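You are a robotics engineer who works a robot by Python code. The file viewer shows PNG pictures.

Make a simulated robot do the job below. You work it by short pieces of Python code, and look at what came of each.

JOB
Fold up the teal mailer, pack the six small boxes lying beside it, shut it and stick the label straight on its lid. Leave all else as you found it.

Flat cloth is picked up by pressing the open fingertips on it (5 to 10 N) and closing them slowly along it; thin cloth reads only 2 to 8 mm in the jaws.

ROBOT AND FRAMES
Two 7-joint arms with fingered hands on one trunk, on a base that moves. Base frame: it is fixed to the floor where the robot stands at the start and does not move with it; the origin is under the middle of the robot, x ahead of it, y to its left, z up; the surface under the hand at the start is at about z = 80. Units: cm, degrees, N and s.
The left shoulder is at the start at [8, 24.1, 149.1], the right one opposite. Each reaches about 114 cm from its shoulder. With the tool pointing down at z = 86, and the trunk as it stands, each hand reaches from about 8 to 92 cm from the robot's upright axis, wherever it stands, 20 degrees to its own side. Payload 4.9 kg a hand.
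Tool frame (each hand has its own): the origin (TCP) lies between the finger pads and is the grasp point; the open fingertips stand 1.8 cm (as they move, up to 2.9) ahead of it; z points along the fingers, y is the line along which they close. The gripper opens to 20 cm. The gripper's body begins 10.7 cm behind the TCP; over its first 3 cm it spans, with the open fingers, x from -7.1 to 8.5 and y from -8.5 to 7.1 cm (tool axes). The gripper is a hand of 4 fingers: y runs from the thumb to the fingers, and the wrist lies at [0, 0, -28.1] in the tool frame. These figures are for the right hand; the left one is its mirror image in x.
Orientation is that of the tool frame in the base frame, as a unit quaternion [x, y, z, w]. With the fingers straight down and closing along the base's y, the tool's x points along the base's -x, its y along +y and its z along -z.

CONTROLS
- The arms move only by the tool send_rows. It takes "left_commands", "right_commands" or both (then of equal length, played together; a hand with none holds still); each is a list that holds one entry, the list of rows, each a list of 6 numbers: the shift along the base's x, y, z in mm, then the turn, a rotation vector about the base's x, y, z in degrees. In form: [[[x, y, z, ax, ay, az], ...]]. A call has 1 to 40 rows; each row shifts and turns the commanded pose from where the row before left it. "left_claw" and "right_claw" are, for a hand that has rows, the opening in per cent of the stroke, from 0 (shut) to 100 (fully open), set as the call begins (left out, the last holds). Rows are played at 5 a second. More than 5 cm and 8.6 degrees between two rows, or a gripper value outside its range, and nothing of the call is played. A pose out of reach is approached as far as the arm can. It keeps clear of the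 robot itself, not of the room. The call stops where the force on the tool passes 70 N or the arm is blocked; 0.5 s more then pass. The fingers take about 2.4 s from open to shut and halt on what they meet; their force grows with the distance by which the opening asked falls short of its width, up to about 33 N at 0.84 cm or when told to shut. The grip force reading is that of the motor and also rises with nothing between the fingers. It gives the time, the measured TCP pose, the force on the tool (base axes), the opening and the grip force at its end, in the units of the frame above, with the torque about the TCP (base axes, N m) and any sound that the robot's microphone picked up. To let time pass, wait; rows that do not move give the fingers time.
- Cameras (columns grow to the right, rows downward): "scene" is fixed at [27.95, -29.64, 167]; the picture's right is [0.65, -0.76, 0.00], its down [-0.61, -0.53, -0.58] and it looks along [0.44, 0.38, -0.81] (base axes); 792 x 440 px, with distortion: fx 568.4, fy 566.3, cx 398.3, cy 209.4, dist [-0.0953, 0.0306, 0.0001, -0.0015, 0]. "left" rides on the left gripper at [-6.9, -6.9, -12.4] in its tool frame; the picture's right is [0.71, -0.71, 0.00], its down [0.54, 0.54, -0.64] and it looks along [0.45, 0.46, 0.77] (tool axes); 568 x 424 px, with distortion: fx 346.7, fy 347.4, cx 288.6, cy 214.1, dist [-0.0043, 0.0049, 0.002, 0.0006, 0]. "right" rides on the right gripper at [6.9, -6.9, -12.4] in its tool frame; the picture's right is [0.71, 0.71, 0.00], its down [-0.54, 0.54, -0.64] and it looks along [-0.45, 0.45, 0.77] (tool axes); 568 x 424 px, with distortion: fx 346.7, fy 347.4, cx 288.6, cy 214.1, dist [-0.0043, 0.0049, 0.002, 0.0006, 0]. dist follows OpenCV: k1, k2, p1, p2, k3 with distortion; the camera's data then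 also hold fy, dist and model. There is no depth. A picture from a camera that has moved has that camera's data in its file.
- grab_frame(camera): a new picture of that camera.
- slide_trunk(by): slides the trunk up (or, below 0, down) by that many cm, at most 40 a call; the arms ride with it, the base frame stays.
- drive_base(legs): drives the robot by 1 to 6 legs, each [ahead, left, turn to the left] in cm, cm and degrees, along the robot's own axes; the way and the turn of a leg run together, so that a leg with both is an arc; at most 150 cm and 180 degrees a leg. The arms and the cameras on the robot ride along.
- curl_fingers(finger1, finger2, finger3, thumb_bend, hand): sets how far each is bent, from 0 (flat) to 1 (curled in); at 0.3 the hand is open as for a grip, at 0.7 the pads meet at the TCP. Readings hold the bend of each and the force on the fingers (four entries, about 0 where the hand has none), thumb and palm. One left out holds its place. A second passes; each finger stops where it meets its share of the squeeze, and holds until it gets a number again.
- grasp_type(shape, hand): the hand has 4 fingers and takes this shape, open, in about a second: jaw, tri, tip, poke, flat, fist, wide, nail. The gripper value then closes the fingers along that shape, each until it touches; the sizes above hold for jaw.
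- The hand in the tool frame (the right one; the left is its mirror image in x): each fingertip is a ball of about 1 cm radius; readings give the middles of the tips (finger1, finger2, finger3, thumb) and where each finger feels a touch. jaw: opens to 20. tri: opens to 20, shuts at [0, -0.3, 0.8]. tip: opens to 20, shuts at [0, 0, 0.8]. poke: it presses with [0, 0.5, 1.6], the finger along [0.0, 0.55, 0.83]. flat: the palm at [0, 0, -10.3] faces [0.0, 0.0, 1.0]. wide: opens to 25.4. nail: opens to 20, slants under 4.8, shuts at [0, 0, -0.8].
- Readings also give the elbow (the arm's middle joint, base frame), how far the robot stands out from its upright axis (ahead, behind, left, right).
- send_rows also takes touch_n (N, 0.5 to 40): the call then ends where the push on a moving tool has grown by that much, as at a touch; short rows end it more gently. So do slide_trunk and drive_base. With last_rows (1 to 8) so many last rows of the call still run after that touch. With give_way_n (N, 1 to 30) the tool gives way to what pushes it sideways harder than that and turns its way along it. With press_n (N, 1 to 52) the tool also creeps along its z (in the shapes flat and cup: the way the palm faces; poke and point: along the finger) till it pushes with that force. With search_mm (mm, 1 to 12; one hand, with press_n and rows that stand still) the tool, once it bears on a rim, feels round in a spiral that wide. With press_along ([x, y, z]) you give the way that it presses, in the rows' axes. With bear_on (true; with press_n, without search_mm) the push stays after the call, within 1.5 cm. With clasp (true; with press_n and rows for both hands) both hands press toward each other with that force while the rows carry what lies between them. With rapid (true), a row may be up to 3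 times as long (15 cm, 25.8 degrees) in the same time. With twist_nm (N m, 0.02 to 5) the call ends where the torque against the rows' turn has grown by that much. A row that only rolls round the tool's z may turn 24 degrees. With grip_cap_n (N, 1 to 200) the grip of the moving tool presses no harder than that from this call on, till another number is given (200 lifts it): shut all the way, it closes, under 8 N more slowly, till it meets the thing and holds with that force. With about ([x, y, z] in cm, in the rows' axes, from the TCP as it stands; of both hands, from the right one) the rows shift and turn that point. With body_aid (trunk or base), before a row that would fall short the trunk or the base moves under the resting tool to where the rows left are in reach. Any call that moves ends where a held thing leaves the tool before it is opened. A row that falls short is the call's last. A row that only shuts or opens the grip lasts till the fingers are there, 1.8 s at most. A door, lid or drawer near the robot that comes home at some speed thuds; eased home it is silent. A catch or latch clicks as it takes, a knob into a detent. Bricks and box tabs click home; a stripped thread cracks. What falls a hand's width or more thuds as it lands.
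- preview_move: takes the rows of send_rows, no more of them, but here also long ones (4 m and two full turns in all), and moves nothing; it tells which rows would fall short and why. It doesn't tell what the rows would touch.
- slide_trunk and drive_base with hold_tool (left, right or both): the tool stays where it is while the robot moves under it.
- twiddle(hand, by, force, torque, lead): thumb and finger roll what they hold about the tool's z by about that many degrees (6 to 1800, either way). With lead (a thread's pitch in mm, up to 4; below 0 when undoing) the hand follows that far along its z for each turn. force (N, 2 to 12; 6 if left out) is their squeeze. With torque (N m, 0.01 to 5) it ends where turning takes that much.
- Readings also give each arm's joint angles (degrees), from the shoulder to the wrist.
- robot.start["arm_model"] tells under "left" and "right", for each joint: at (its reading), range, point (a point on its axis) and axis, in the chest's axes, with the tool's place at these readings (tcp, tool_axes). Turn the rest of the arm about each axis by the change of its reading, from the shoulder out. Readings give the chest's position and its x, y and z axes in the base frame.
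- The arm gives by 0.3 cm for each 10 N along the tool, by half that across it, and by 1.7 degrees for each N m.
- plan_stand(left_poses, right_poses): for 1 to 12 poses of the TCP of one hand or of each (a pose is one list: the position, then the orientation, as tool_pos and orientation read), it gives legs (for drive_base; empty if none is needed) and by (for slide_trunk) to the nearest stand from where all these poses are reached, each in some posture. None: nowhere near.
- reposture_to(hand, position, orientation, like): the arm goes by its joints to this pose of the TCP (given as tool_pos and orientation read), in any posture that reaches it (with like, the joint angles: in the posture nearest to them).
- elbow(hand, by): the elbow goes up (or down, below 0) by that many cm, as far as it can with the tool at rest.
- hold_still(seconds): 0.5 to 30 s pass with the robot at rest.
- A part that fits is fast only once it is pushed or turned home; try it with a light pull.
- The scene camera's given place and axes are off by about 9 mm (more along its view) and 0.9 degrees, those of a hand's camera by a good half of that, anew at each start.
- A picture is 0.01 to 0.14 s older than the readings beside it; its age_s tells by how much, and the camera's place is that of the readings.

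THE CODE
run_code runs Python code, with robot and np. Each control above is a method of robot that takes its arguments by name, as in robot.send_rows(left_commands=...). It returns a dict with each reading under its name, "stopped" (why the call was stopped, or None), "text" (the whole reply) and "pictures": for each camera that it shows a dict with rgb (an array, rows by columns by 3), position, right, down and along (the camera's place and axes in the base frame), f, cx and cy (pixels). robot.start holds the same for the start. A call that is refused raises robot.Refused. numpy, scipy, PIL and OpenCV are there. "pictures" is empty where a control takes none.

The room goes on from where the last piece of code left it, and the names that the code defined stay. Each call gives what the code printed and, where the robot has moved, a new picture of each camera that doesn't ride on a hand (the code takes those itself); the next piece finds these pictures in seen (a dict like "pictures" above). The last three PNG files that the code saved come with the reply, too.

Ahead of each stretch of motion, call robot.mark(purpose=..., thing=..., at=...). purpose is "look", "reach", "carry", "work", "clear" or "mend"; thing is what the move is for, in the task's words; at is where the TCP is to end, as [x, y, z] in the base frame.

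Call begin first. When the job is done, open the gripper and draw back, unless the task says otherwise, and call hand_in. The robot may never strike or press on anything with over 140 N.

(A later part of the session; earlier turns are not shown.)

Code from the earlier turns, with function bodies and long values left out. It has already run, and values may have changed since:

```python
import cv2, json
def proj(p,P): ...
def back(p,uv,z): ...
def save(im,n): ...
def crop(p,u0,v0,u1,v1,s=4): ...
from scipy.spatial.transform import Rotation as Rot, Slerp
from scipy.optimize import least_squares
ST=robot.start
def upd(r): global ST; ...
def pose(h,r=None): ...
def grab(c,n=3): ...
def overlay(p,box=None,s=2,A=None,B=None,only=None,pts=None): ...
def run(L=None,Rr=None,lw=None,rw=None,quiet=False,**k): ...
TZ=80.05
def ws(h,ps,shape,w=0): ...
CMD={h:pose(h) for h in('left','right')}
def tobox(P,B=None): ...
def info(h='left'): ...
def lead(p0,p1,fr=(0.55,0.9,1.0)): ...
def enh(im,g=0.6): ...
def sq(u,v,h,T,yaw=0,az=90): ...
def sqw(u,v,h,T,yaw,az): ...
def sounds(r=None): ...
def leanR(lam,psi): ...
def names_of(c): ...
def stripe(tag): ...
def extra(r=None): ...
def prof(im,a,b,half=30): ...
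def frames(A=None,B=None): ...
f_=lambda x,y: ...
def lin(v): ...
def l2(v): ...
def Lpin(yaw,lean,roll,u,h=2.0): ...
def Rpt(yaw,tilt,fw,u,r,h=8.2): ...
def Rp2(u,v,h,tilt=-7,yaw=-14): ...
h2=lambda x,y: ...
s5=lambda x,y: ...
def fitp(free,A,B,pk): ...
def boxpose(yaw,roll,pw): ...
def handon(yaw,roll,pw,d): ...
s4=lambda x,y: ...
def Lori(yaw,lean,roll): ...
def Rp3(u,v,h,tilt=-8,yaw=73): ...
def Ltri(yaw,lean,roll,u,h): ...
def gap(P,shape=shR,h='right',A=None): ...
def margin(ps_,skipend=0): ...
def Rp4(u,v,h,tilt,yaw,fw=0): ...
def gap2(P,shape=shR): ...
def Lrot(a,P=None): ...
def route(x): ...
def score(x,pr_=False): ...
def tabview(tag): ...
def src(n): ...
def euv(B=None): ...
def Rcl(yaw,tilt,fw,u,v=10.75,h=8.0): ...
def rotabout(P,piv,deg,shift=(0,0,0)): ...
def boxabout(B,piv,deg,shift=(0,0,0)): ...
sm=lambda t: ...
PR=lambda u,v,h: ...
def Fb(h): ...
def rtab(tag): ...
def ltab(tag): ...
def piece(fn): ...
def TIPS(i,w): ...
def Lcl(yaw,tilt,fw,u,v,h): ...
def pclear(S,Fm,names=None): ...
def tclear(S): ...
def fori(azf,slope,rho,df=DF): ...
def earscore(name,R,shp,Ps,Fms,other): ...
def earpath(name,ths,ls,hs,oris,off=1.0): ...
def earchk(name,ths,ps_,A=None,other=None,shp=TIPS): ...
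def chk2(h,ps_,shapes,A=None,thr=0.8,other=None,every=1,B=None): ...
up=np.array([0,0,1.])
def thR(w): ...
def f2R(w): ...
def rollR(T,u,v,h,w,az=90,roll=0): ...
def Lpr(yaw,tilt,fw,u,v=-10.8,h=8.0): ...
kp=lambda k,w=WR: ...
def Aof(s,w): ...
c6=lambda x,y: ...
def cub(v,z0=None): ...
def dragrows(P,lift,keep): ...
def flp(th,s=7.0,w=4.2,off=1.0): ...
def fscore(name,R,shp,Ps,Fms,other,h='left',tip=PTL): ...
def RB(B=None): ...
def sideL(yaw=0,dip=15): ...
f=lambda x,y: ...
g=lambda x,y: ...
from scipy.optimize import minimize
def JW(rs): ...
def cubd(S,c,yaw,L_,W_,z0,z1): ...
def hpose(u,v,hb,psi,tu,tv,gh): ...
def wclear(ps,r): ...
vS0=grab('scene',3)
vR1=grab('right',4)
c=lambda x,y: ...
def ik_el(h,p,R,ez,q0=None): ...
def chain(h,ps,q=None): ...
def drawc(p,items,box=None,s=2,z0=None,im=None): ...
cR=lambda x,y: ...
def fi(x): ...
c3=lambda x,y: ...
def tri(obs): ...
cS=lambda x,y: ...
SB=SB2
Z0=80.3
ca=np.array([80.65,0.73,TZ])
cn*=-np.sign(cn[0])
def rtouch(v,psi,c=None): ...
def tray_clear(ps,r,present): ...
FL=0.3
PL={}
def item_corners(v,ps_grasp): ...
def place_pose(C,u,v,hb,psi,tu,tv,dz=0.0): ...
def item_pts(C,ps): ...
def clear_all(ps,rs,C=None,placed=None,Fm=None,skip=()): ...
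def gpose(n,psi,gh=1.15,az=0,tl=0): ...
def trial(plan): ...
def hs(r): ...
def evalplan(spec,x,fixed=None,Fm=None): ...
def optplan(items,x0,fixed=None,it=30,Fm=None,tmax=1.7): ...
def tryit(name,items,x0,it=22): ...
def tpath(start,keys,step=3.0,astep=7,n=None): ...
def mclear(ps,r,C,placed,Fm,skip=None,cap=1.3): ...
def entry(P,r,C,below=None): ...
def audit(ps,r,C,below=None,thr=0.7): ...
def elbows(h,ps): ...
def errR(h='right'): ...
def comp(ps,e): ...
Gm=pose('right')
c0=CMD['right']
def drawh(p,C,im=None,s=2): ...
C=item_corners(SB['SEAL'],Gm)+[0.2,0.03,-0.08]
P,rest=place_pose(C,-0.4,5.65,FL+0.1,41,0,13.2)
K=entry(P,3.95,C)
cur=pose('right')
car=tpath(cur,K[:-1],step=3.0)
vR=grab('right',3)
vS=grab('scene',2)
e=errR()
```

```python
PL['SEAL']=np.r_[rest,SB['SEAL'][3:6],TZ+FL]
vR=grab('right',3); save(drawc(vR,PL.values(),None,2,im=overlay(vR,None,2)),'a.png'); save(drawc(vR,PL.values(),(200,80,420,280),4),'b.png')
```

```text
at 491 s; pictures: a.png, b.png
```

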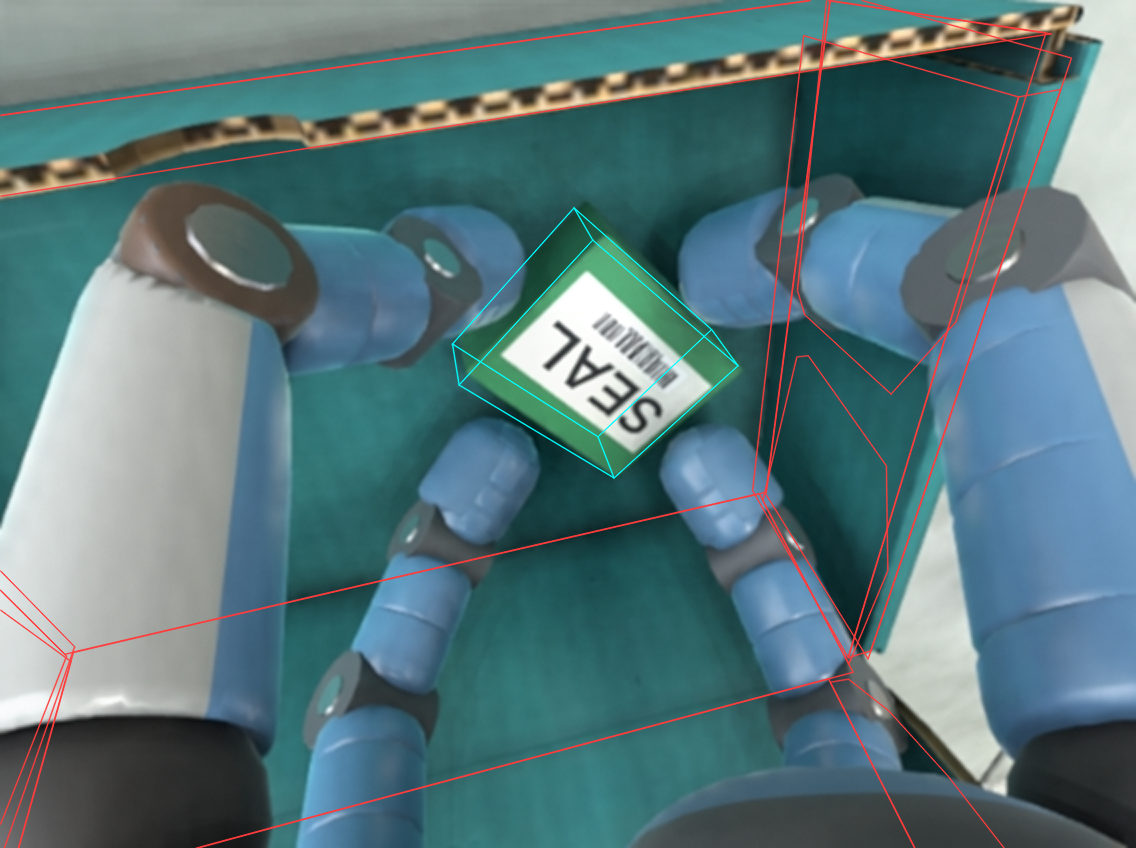

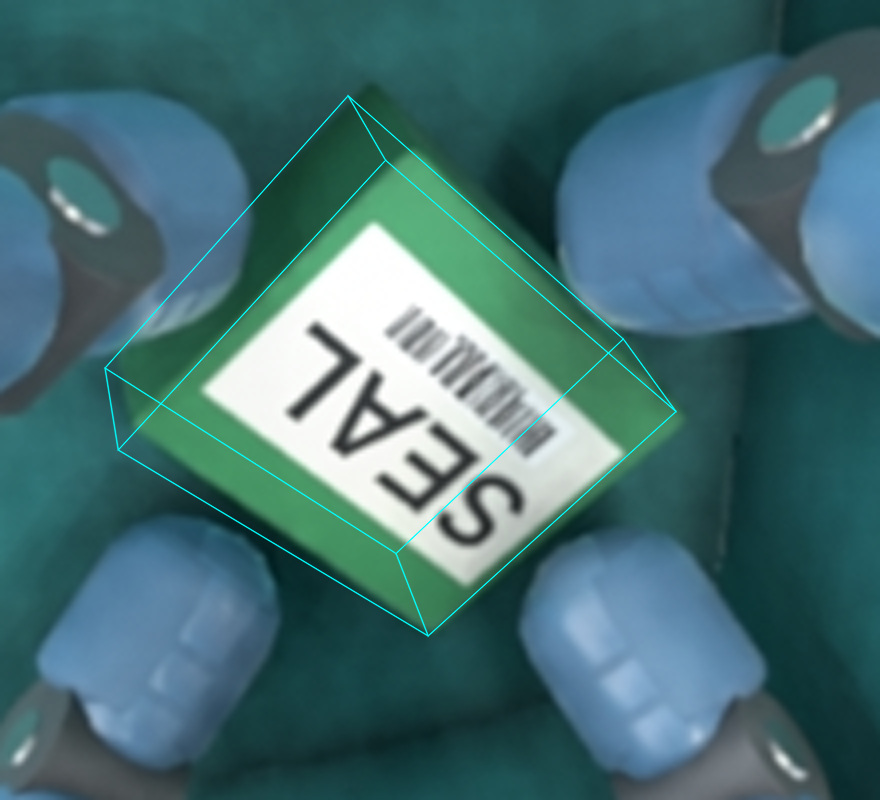

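```python
def fititem(p,v,pts,box=(0,0),s=2,free=(0,1,2),bot=()):
    "v: (x,y,yaw,L,W,H,z0); pts: picked top corners in a crop"
    v=np.array(v,float); cv_=lambda x,y:np.array([box[0]+(x+.5)/s-.5,box[1]+(y+.5)/s-.5]); o=[]
    for lv,pp in((0,pts),(1,bot)):
        a=proj(p,cub(v,v[6])[lv])
        for q in pp: o.append((lv,int(np.linalg.norm(a-cv_(*q),axis=1).argmin()),cv_(*q)))
    def f(x):
        w=v.copy(); w[list(free)]=x; TB=cub(w,w[6]); return np.concatenate([proj(p,TB[lv][i])[0]-uv for lv,i,uv in o]+[(x-v[list(free)])*0.05])
    s_=least_squares(f,v[list(free)]); w=v.copy(); w[list(free)]=s_.x; print(w.round(2),'box',tobox(w[[0,1,6]]).round(2),'res',np.abs(s_.fun).max().round(1)); return w
PL['SEAL']=fititem(vR,PL['SEAL'],[(410,150),(686,418),(428,630),(132,428)],(200,80),4,(0,1,2,5),bot=[(373,82)])
def exit_to(K,r,G,hov=2.6,via=None,below=None):
    cur=pose('right'); pre=(G[0]+up*hov,G[1]); sl=Slerp([0,1],Rot.concatenate([K[0][1],G[1]])); a=K[0][0]
    mid=(np.r_[a[:2]*0.2+G[0][:2]*0.8,G[0][2]+6.5],sl(0.85))
    ps=tpath(cur,K[-2::-1]+[mid,pre],step=3.1); audit([cur]+ps,r,None,below); elbows('right',ps); return ps
G=gpose('FITTING',6.2,1.7,-125,6); ps=exit_to(K,3.95,G)
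robot.mark(purpose='reach',thing='FITTING box',at=[round(float(x),1) for x in G[0]])
r=run(None,comp(ps,errR()),quiet=True); info('right'); print(ST['right_elbow'],pose('right')[0]-ps[-1][0])
vR=grab('right',3); vS=grab('scene',3); save(drawc(vR,[SB[n] for n in SB if n not in PL],None,2),'a.png'); save(drawc(vS,PL.values(),(170,40,380,310),4,im=overlay(vS,(170,40,380,310),4)),'b.png')
```

```text
[57.62 30.02 39.53  5.37  4.51  1.83 80.35] box [-0.48  5.8   0.3 ] res 0.9
  rows 21 tight [(0, 0.54)]
  elbow min y -24.7 q6 -101 ik 0.0
496.1 stop None w 5.88 F [0.8, 0.7, 0.2] ff [0.1, 0.0, 0.1, 0.1, 0.0, 0.0] tips [[11.69, -25.91, 4.12], [15.92, -29.43, 4.15], [12.24, -33.6, 4.74], [8.13, -30.12, 4.76]] | other [-0.8, -0.5, -0.2] [0.1, 0.0, 0.1, 0.1, 0.1, 0.0]
[34.73, -21.03, 117.45] [ 0.11 -0.05 -0.12]
at 496 s; pictures: scene, a.png, b.png
```

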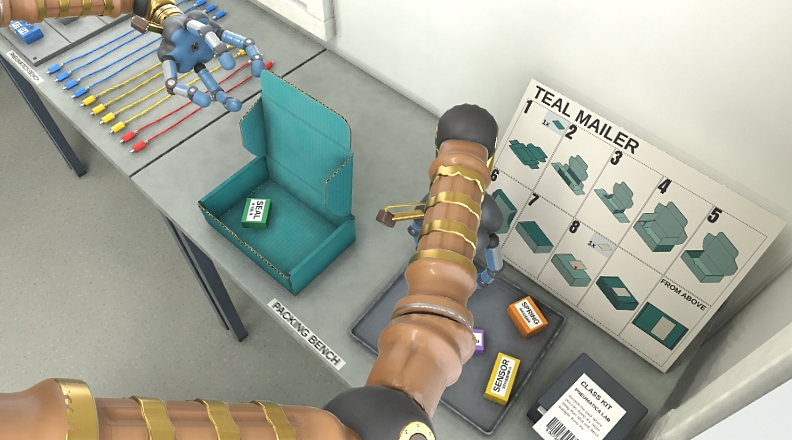

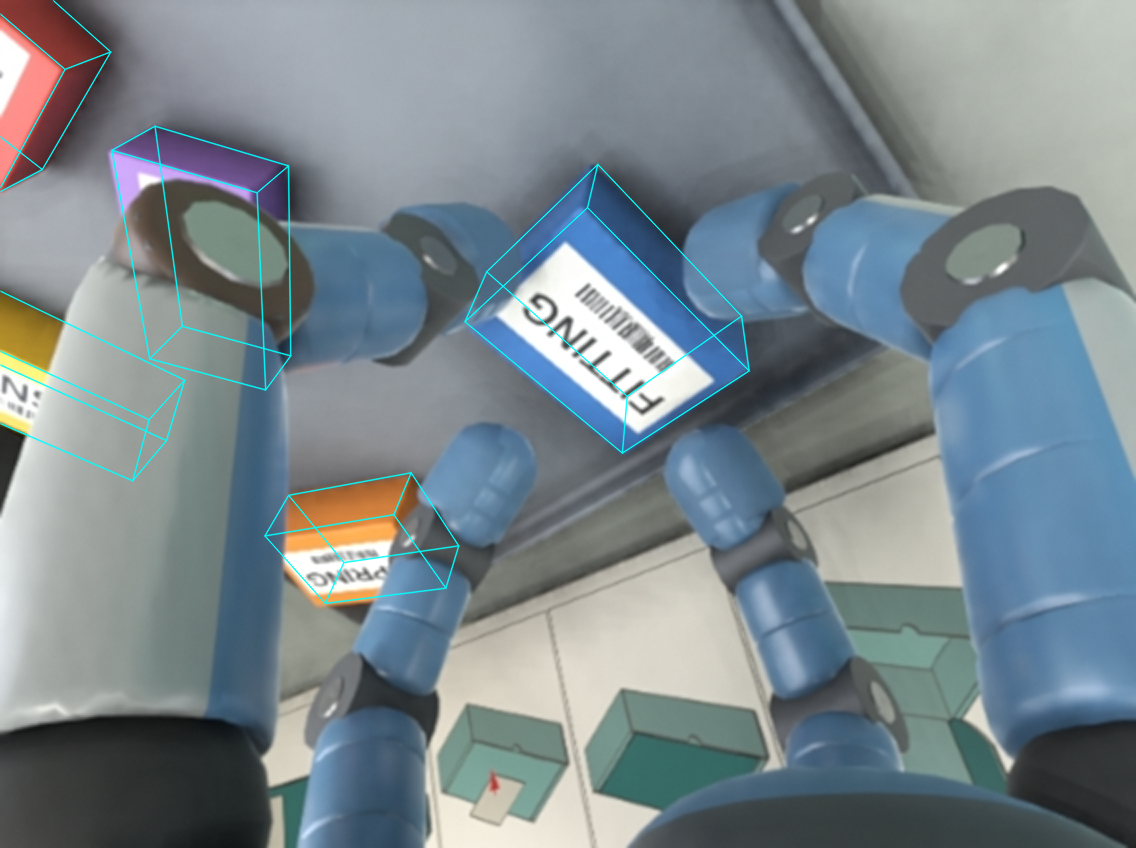

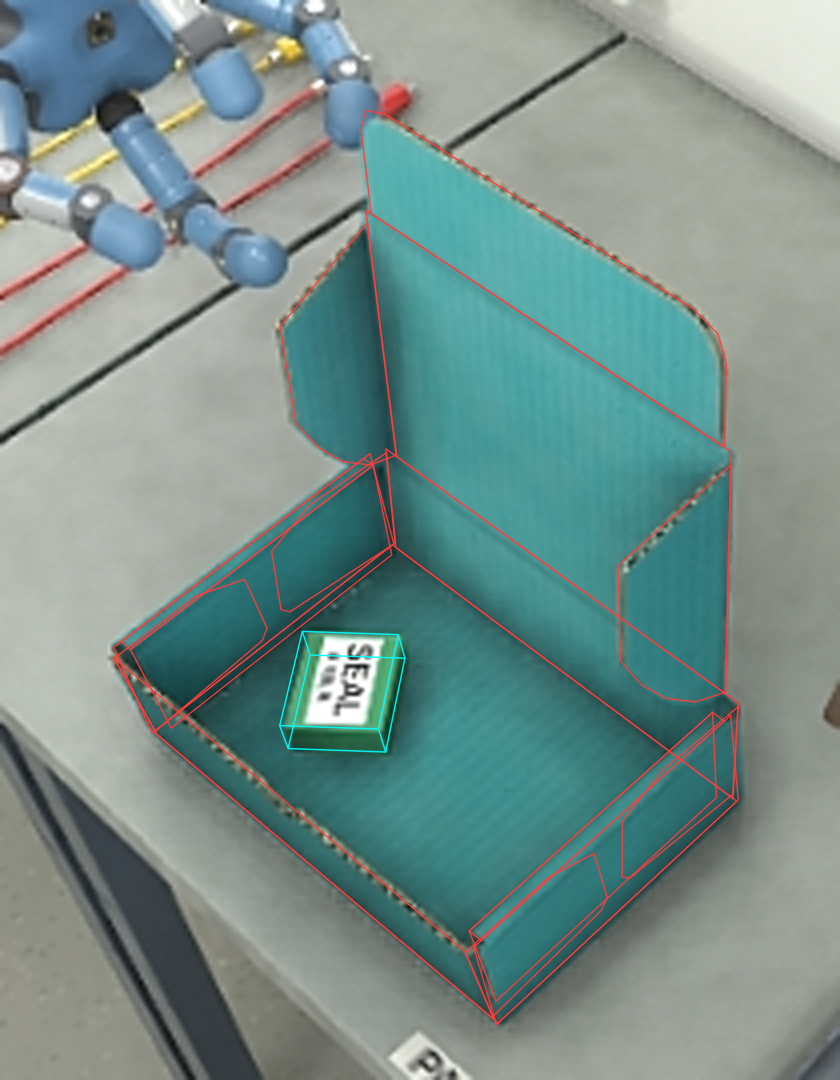

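```python
def take(n,G,w):
    run(None,comp(lead(pose('right'),G,(0.3,0.75,1.0)),errR()),rw=w,quiet=True); info('right'); print(pose('right')[0]-G[0])
    ff=ST['right_finger forces']
    if max(ff)>4: print('finger contact, stop'); return
    upd(robot.send_rows(right_commands=[[[0]*6]*6],right_claw=0,grip_cap_n=10)); info('right'); print(ST['right_fingertips'],ST.get('right_touch'),ST['right_grasp_force'])
take('FITTING',G,6.9)
Gm=pose('right'); C=item_corners(SB['FITTING'],Gm)
vR=grab('right',3); save(drawh(vR,C),'a.png')
```

```text
497.1 stop None w 6.89 F [0.0, -0.6, -0.6] ff [0.1, 0.0, 0.0, 0.0, 0.0, 0.0] tips [[11.38, -25.33, 1.63], [16.23, -29.29, 1.75], [12.22, -34.04, 2.36], [7.4, -30.08, 2.26]] | other [-0.4, -0.3, 0.2] [0.0, 0.1, 0.0, 0.0, 0.1, 0.1]
[-0.07  0.01  0.07]
498.9 stop None w 5.04 F [-1.1, 1.1, 0.3] ff [8.6, 8.4, 8.8, 0.0, 8.7, 0.0] tips [[11.53, -26.91, 1.79], [15.68, -29.33, 1.78], [12.05, -32.74, 2.15], [8.23, -30.01, 2.29]] | other [0.1, -0.6, 0.0] [0.1, 0.1, 0.0, 0.0, 0.0, 0.0]
[[2.79, -0.02, 0.79], [0.0, 3.89, 0.76], [-3.07, -0.04, 0.91], [-0.02, -3.61, 0.76]] [[2.1, -0.01, 0.88], [-0.03, 3.1, 0.77], [-2.4, -0.04, 0.74], [0.03, -2.91, 0.66]] 9.6
at 499 s; pictures: scene, a.png
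```

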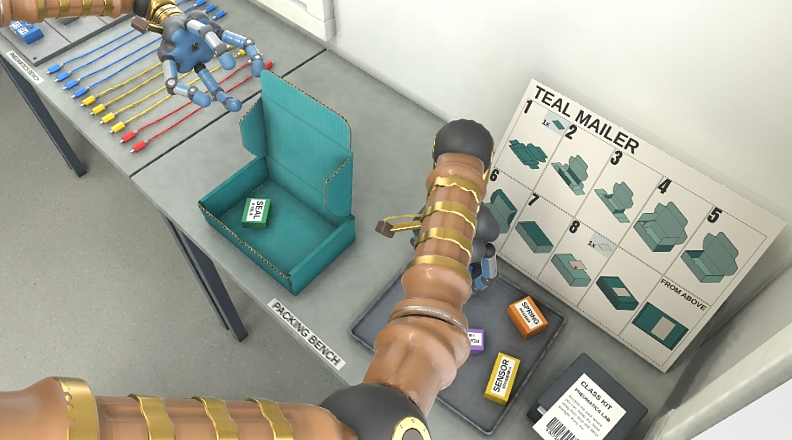

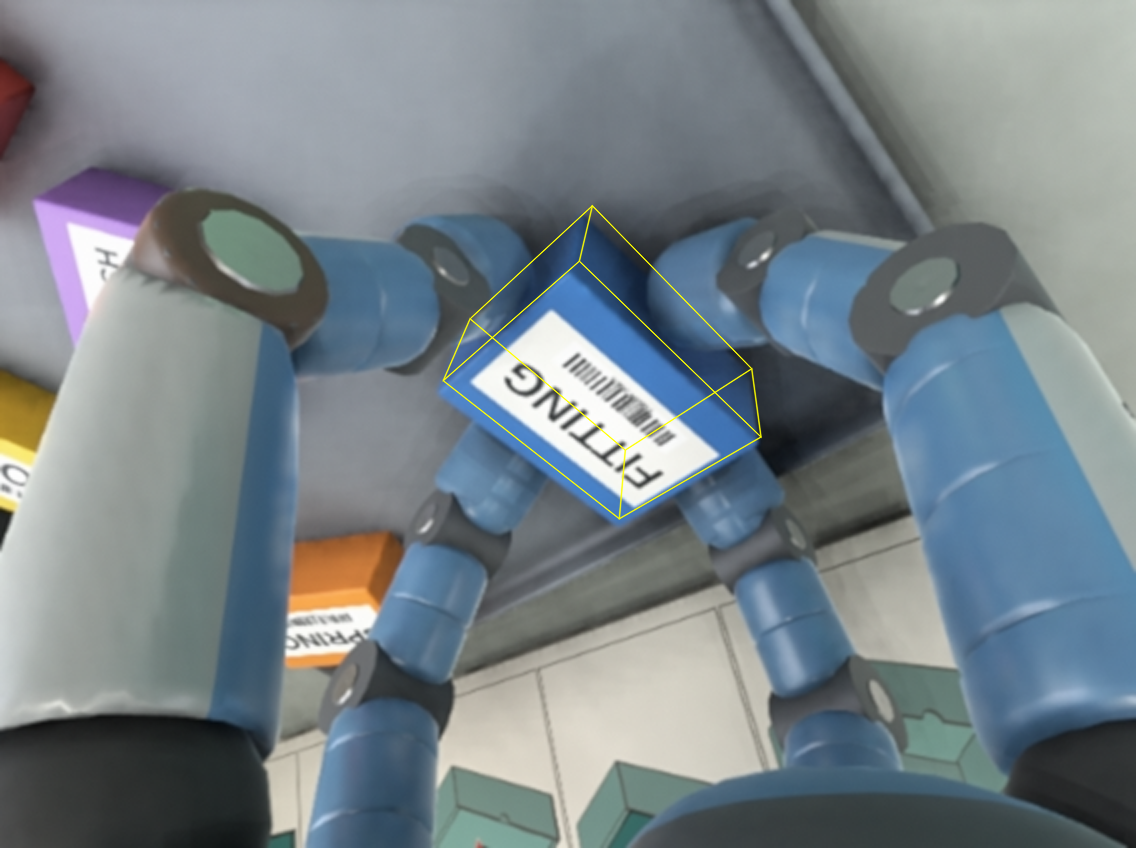

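```python
def centreC(C):
    t=np.array(ST['right_touch'],float); c=np.array([(t[0,0]+t[2,0])/2,(t[1,1]+t[3,1])/2]); m=C.mean(0)[:2]; print('centre',c,m); return C+np.r_[c-m,0]
SB['FITTING'][3:5]=6.0,4.5; C=centreC(item_corners(SB['FITTING'],Gm))+[0,0,-0.1]
def replan(first,C,r,below,rest_items,x0,it=14):
    spec=[(first,C,r,below)]
    for n,psi,gh,bl in rest_items: G_=gpose(n,psi,gh); spec.append((n,item_corners(SB[n],G_),rtouch(SB[n],psi).max()+0.3,bl))
    m=len(spec); z0=np.r_[np.ravel(x0)/np.tile([1,1,10,5,10],m),0]; lam=np.tile([0,0,.02,.02,.015],m); Fm=frames()
    bd=[(-3,3),(-7.5,7.5),(-1.5,1.5),(-1.5,1.5),(-1.7,1.7)]*m+[(-3,0.9)]
    def con(z): c,h,_,_=evalplan(spec,z[:-1],PL,Fm); return np.r_[c-z[-1],h]
    s=minimize(lambda z:-z[-1]+lam@z[:-1]**2,z0,constraints=[dict(type='ineq',fun=con)],bounds=bd,method='SLSQP',options=dict(maxiter=it,eps=2e-3,ftol=1e-3))
    X=s.x[:-1].reshape(-1,5)*[1,1,10,5,10]; print('clear',round(con(np.r_[s.x[:-1],0])[:-sum(b is not None for *_,b in spec) or None].min(),2),X.round(1).tolist()); return X
REST=[('FUSE',-37.9,1.1,None),('SPRING',69.5,1.15,'SEAL'),('REED',-9.2,1.1,'FUSE'),('SENSOR',63.6,1.15,'REED')]
X=replan('FITTING',C,4.2,None,REST,[(-1.1,-5.6,-4,1,-13),(-0.6,0.2,0,0,0),(-0.4,5.7,-5,0,13.4),(-0.6,0.2,1,0,0),(-0.3,0,0,0,0)])
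u,v,pp,tu,tv=X[0]; P,rest=place_pose(C,u,v,FL,45+pp,tu,tv); print(clear_all(P,4.2,C),tobox(cub(np.r_[rest,SB['FITTING'][3:]])[0]).round(2)[:,:2].tolist(),tobox(P[0]+P[1].apply(np.array(ST['right_fingertips'])))[:,2].round(2))
K=entry(P,4.0,C); cur=pose('right'); car=tpath(cur,[(cur[0]+up*3.5+[-0.8,0.2,0],cur[1])]+K[:-1],step=3.1); audit([cur]+car,3.9,C); elbows('right',car)
```

```text
centre [-0.15  0.09] [0.03 0.08]
clear 0.39 [[-1.1, -5.6, -4.7, 0.7, -13.9], [-0.6, 0.2, 1.3, 0.0, -0.3], [-0.4, 5.7, -4.9, -0.0, 13.7], [-0.6, 0.2, 0.8, -0.0, -0.0], [-0.3, 0.0, -0.0, -0.0, -0.0]]
{'r2R:f3.1': 0.31, 'r1R:f3.1': 0.32, 'front:f1.0': 0.35, 'dustR:f3.0': 0.39} [[-0.24, -1.9], [2.66, -5.34], [-1.92, -9.21], [-4.82, -5.78]] [1.89 1.87 2.89 2.97]
  rows 18 tight []
  elbow min y -24.9 q6 -105 ik 0.0
at 499 s; pictures: none, as the robot has not moved
```

```python
def carry(n,car,P,C):
    robot.mark(purpose='carry',thing=n+' box',at=[round(float(x),1) for x in P[0]])
    run(None,comp(car,errR()),quiet=True); info('right'); print(ST['right_elbow'],pose('right')[0]-car[-1][0])
    vR=grab('right',3); save(drawh(vR,C,drawc(vR,PL.values(),None,2,im=overlay(vR,None,2))),'a.png'); return vR
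vR=carry('FITTING',car,P,C)
```

```text
502.8 stop None w 5.03 F [0.3, -0.1, -0.8] ff [8.4, 9.1, 9.2, 0.1, 8.9, 0.0] tips [[-3.33, -2.35, 3.49], [1.41, -2.06, 3.43], [0.43, -6.73, 4.48], [-4.27, -6.68, 4.57]] | other [0.1, 0.0, -0.4] [0.0, 0.0, 0.1, 0.0, 0.0, 0.0]
[36.04, -10.09, 114.93] [-0.03  0.05  0.  ]
at 503 s; pictures: scene, a.png
```

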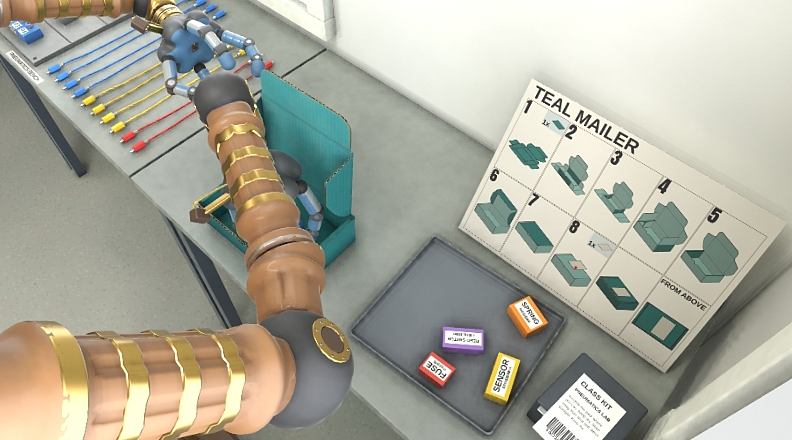

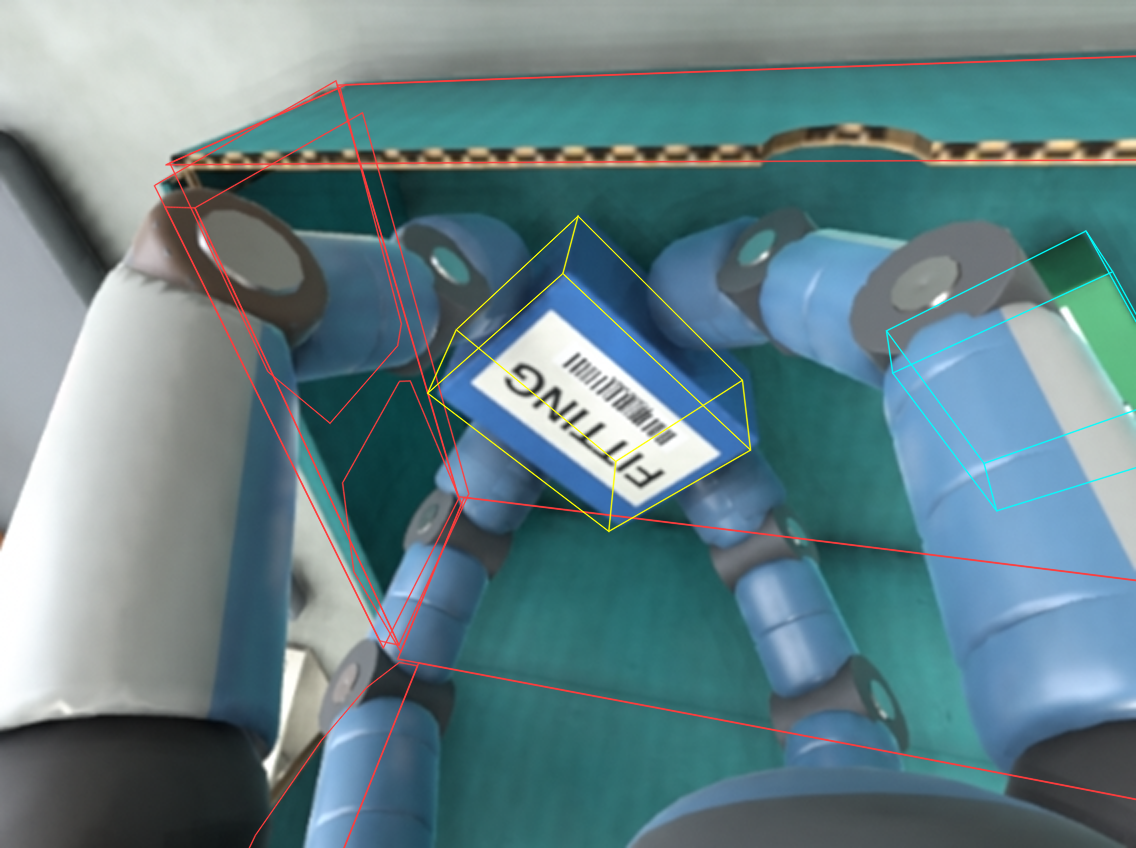

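```python
def setdown(n,P,w,rest,hb,dz=0.0):
    run(None,comp(lead(pose('right'),(P[0]+up*dz,P[1]),(0.5,0.87,1.0)),errR()),quiet=True); info('right'); print(pose('right')[0]-P[0])
    if np.linalg.norm(ST['right_wrist_force'])>7: print('too much force, not opening'); return grab('right',3)
    robot.mark(purpose='clear',thing=n+' box',at=[round(float(x),1) for x in P[0]])
    upd(robot.send_rows(right_commands=[[[0]*6]],right_claw=w*5)); info('right')
    PL[n]=np.r_[rest,SB[n][3:6],TZ+hb]
    vR=grab('right',3); save(drawc(vR,PL.values(),None,2,im=overlay(vR,None,2)),'a.png'); save(drawc(vR,[PL[n]],(190,80,420,290),4),'b.png'); return vR
vR=setdown('FITTING',P,6.45,rest,FL,-0.1)
```

```text
503.7 stop None w 5.03 F [-0.2, -0.5, 0.3] ff [8.3, 9.5, 9.4, 0.0, 9.1, 0.1] tips [[-3.09, -3.14, 1.75], [1.66, -2.85, 1.69], [0.67, -7.53, 2.74], [-4.02, -7.47, 2.83]] | other [-0.2, -0.3, -0.3] [0.1, 0.1, 0.0, 0.0, 0.0, 0.0]
[-0.01  0.01 -0.14]
504.9 stop None w 6.52 F [-0.4, -0.1, 0.5] ff [0.2, 0.0, 0.1, 0.1, 0.0, 0.1] tips [[-3.95, -2.19, 1.4], [2.13, -2.44, 1.58], [1.47, -8.35, 3.04], [-4.46, -7.81, 2.76]] | other [-0.1, 0.5, 0.1] [0.0, 0.0, 0.0, 0.1, 0.0, 0.1]
at 505 s; pictures: scene, a.png, b.png
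```

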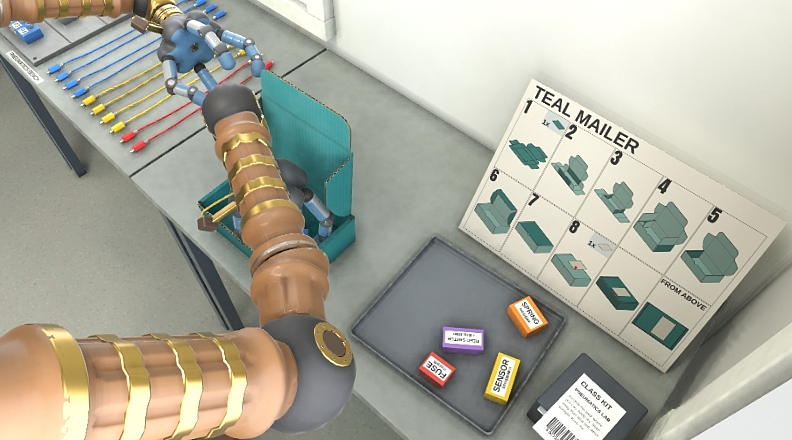

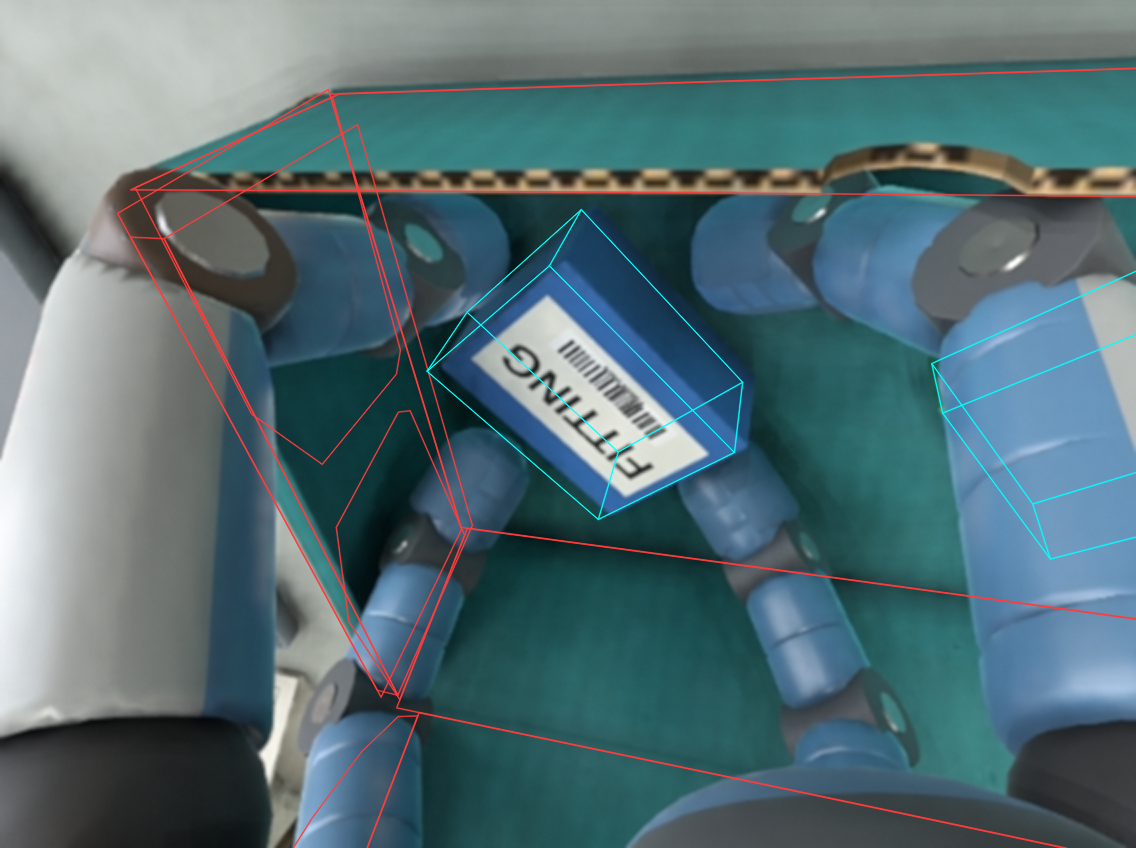

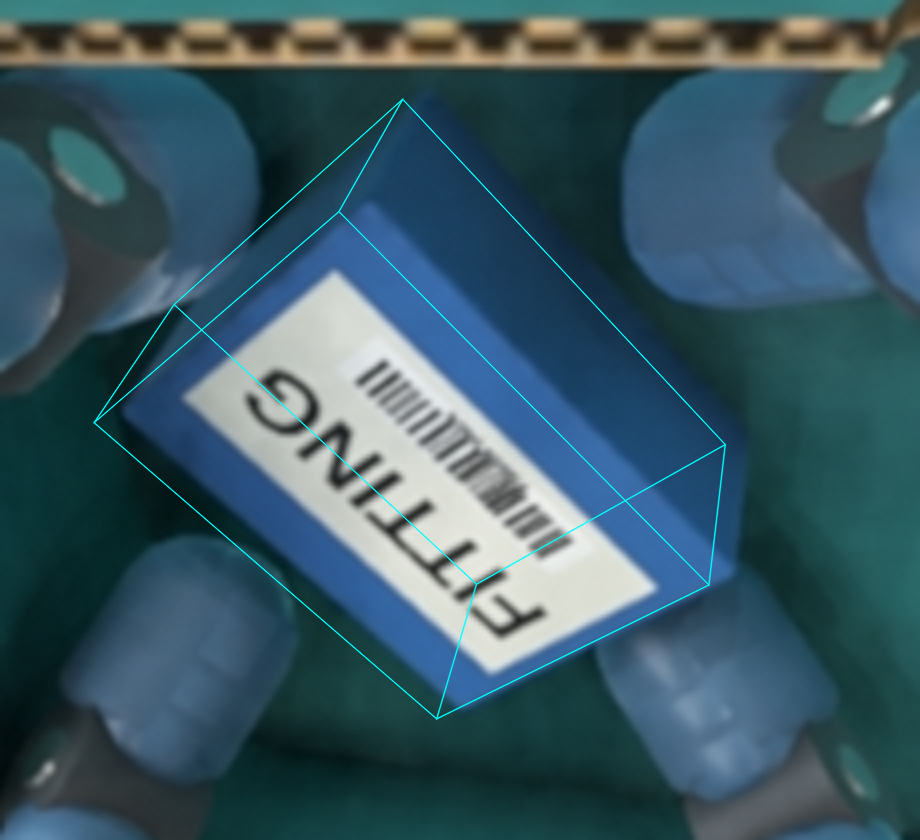

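```python
def fixR(p,R=None):
    q=dict(p); xt=(np.array(p['right'])*0.7071+np.array(p['down'])*(-0.54)+np.array(p['along'])*(-0.45)); xt/=np.linalg.norm(xt); q['position']=np.array(p['position'])-0.17*xt; return q
def grabR(n=3): return fixR(grab('right',n))
PL['FITTING']=fititem(fixR(vR),PL['FITTING'],[(371,203),(736,574),(464,708),(124,412)],(190,80),4,(0,1,2,5),bot=[(432,95),(747,432)])
PL['SEAL'][:2]+=[0.11,-0.13]
for n in('FUSE','REED','SENSOR','SPRING'): SB[n][:2]+=[0.1,-0.1]
vR1f=fixR(vR1); vS=grab('scene',4)
for z in(80.8,81.1,81.45):
    print(z,'R near rim',back(vR1f,[cR(200,126),cR(600,94),cR(1100,61)],z)[:,:2].round(2).tolist(),'left',back(vR1f,[cR(1205,200),cR(1140,780)],z)[:,:2].round(2).tolist())
save(enh(crop(vS,340,225,660,440,4),0.8),'a.png'); save(enh(crop(vS0,340,225,660,440,4),0.8),'b.png')
```

```text
[57.29 18.84 41.58  6.    4.5   2.56 80.35] box [-1.03 -5.37  0.3 ] res 2.0
Traceback (most recent call last):
  File "code283", line 9, in <module>
    print(z,'R near rim',back(vR1f,[cR(200,126),cR(600,94),cR(1100,61)],z)[:,:2].round(2).tolist(),'left',back(vR1f,[cR(1205,200),cR(1140,780)],z)[:,:2].round(2).tolist())
                         ~~~~^^^^^^^^^^^^^^^^^^^^^^^^^^^^^^^^^^^^^^^^^^^^^
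  File "code2", line 23, in back
    d=ray(p,uv); t=(z-p['position'][2])/d[:,2]
  File "code2", line 19, in ray
    n=cv2.undistortPoints(uv,K(p),np.array(p['dist'],float)).reshape(-1,2)
                             ~^^^
TypeError: 'list' object is not callable
at 505 s; pictures: none, as the robot has not moved
```

```python
KV=K
def K(p): return np.array([[p['f'],0,p['cx']],[0,p.get('fy',p['f']),p['cy']],[0,0,1]],float)
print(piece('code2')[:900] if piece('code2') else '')
print(back(vR1f,proj(vR1f,[[60,-10,81]]),81))
for z in(80.8,81.1,81.45):
    print(z,'R near rim',back(vR1f,[cR(200,126),cR(600,94),cR(1100,61)],z)[:,:2].round(2).tolist(),'left',back(vR1f,[cR(1205,200),cR(1140,780)],z)[:,:2].round(2).tolist())
save(enh(crop(vS,340,225,660,440,4),0.8),'a.png'); save(enh(crop(vS0,340,225,660,440,4),0.8),'b.png')
```

```text
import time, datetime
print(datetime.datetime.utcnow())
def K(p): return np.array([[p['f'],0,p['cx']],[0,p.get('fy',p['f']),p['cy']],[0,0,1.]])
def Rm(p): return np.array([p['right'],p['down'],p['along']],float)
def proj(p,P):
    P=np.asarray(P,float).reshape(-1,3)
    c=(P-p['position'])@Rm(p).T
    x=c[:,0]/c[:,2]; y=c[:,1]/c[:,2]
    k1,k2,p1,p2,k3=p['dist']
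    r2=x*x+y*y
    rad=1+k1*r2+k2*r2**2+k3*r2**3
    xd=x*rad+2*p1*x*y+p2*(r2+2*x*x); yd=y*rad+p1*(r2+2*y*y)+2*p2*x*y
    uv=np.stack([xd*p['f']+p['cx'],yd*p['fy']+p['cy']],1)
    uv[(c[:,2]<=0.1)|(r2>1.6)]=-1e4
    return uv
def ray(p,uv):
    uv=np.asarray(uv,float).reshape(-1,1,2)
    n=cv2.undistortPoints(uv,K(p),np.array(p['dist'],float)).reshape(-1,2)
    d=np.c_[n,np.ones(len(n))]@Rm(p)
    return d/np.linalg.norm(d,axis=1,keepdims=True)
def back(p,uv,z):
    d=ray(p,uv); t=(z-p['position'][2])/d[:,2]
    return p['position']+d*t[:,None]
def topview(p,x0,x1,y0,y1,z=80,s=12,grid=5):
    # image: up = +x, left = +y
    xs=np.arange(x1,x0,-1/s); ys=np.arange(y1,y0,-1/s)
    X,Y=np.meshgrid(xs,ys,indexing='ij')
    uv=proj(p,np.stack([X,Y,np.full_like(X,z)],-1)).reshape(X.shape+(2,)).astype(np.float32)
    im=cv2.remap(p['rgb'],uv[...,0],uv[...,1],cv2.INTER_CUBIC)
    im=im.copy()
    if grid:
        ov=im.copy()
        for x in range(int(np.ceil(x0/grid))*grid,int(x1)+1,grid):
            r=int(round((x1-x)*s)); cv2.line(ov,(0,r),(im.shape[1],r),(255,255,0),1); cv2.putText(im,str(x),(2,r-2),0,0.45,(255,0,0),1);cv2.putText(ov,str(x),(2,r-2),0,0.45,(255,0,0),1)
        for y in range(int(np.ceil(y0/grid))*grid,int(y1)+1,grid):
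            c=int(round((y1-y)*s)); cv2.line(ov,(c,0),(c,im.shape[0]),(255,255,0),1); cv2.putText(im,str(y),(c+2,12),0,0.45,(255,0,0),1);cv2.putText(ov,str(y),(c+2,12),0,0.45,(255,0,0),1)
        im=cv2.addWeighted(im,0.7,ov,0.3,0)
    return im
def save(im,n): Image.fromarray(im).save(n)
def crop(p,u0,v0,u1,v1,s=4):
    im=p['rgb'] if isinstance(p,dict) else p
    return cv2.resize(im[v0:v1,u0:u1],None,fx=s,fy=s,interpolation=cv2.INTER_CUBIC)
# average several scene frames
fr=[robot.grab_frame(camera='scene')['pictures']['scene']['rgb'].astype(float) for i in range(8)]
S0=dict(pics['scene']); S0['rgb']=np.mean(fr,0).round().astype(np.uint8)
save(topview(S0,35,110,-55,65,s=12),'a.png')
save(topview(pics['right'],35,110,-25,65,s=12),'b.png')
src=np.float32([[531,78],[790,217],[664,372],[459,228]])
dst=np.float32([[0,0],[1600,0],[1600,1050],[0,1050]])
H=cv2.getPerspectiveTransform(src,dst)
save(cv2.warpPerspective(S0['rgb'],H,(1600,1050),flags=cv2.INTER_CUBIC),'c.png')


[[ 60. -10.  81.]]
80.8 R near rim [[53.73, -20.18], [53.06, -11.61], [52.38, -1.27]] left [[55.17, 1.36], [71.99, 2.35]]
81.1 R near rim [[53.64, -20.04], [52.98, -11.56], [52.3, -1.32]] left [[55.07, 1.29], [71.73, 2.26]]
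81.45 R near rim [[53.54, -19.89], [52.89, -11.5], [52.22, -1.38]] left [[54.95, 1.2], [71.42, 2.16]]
at 505 s; pictures: a.png, b.png
```

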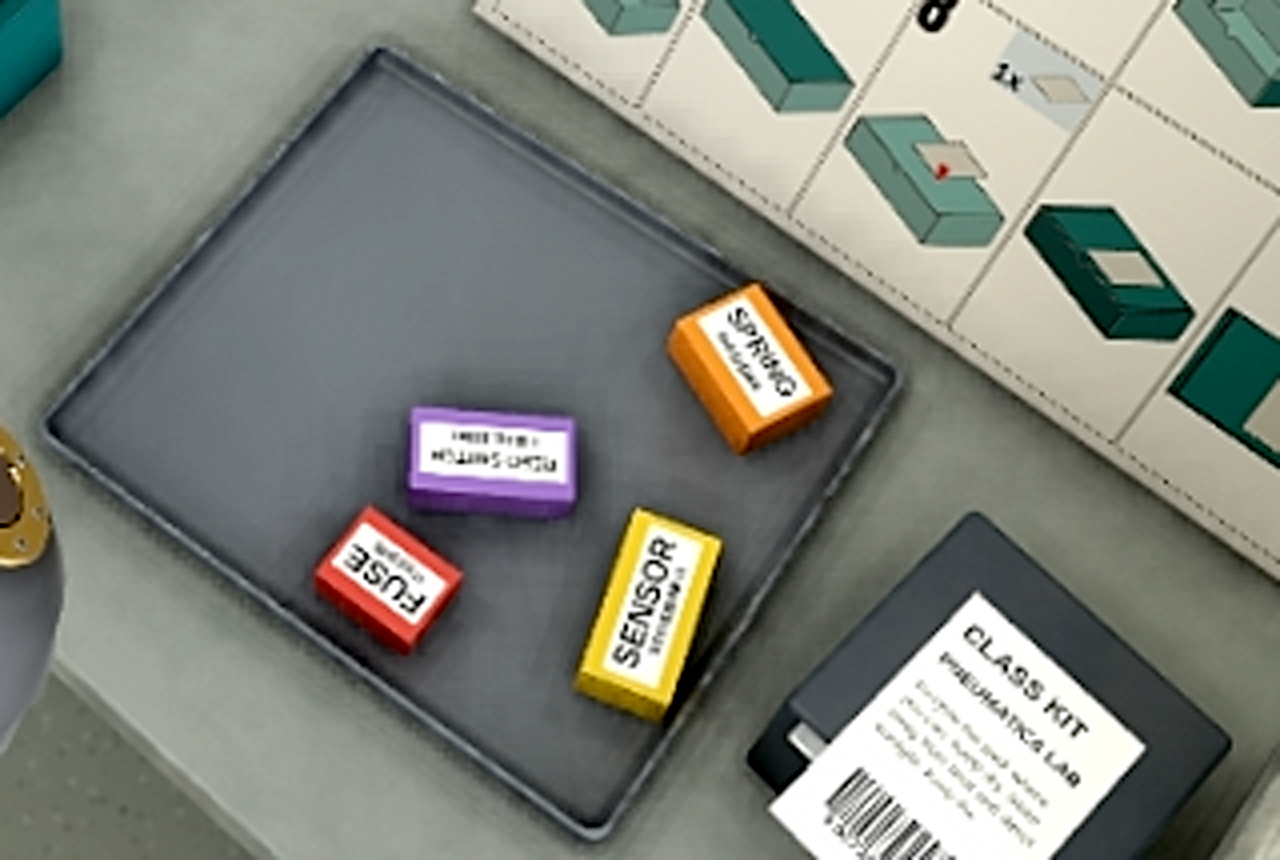

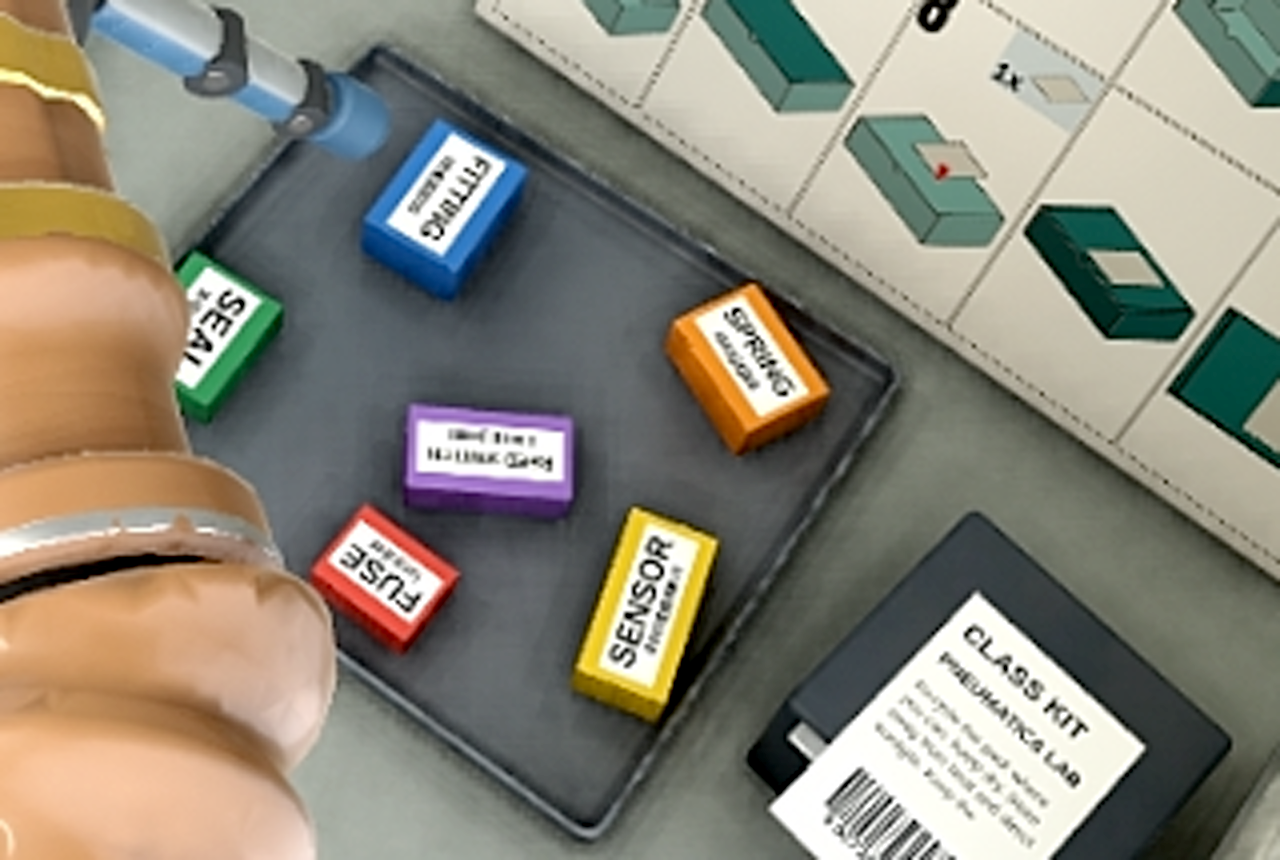

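```python
c4=lambda x,y:(340+(x+.5)/4-.5,225+(y+.5)/4-.5)
RIM=back(vS,[c4(45,430),c4(380,46),c4(902,378),c4(597,840)],81.3); print(RIM.round(2))
b0=back(vS,[c4(748,765)],TZ)[0]; print('disp bottom',b0)
for z in(83,85,86,87,88): print(z,back(vS,[c4(790,705),c4(975,512),c4(1232,742)],z)[:,:2].round(1).tolist())
def rimd(S):
    o=[]
    for i in range(4):
        a,b=RIM[i,:2],RIM[(i+1)%4,:2]; e=(b-a); L_=np.linalg.norm(e); o.append(cubd(S,(a+b)/2,np.degrees(np.arctan2(e[1],e[0])),L_,0.45,TZ-2,81.45))
    return np.min(o,0)
def tclr(ps,rs,present):
    S,lab=ws('right',ps,JW(rs)); S[:,3]-=0.08; o={'card':(S[:,:3]-ca)@cn-S[:,3],'rim':rimd(S),'disp':cubd(S,(64.5,-36),0,15,13.5,TZ,87.5)}
    for m in present: v=SB[m]; o[m]=cubd(S,v[:2],v[2],v[3],v[4],Z0,Z0+v[5])
    return {k+':'+lab[d.argmin()]:round(float(d.min()),2) for k,d in o.items() if d.min()<1.5}
for psi,rs in((2.1,[4,11,4,7.5]),(92.1,[7.5,4,11,4]),(2.1,[4,10,4,6.5])):
    G=gpose('FUSE',psi,1.25); print(psi,tclr(G,rs,['REED','SENSOR']))
```

```text
[[ 52.29   0.38  81.3 ]
 [ 75.55   2.1   81.3 ]
 [ 77.15 -24.34  81.3 ]
 [ 53.92 -25.83  81.3 ]]
disp bottom [ 60.27 -28.45  80.05]
83 [[62.0, -28.4], [73.2, -29.7], [71.6, -41.9]]
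85 [[61.2, -28.4], [72.1, -29.7], [70.6, -41.6]]
86 [[60.8, -28.4], [71.5, -29.7], [70.1, -41.4]]
87 [[60.4, -28.4], [71.0, -29.7], [69.6, -41.3]]
88 [[60.0, -28.5], [70.5, -29.7], [69.0, -41.1]]
2.1 {'REED:f2.2': 1.15}
92.1 {'REED:f3.2': 1.15}
2.1 {'REED:f2.2': 0.32}
at 505 s; pictures: none, as the robot has not moved
```

```python
G=gpose('FUSE',92.1,1.25); ps=exit_to(KV,4.25,G,hov=2.9)
robot.mark(purpose='reach',thing='FUSE box',at=[round(float(x),1) for x in G[0]])
r=run(None,comp(ps,errR()),quiet=True); info('right'); print(ST['right_elbow'],pose('right')[0]-ps[-1][0])
bend=lambda r:0.3+(11-r)/25
r=upd(robot.curl_fingers(finger1=bend(7.5),finger2=bend(3.9),finger3=0.3,thumb_bend=bend(3.9),hand='right')); print(ST['right_fingertips'])
vR=grabR(); vS=grab('scene',3); save(drawc(vR,[SB[n] for n in SB if n not in PL],None,2),'a.png'); save(drawc(vS,PL.values(),(170,40,380,310),4,im=overlay(vS,(170,40,380,310),4)),'b.png')
```

```text
rows 18 tight [(0, 0.3), (0, 0.43), (1, 0.63), (2, 0.65)]
  elbow min y -36.7 q6 -106 ik 0.0
508.8 stop None w 6.46 F [0.0, 0.5, 0.1] ff [0.1, 0.0, 0.1, 0.0, 0.0, 0.0] tips [[-6.41, -38.16, 4.36], [-2.3, -33.8, 4.39], [2.01, -37.95, 4.39], [-2.18, -42.18, 4.3]] | other [-0.8, 0.0, 0.2] [0.0, 0.0, 0.1, 0.1, 0.0, 0.0]
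[23.16, -36.78, 123.8] [ 0.17 -0.18 -0.07]
[[5.89, 0.05, 0.9], [0.03, 4.03, 0.83], [-6.55, 0.03, 1.15], [0.05, -3.98, 0.79]]
at 510 s; pictures: scene, a.png, b.png
```

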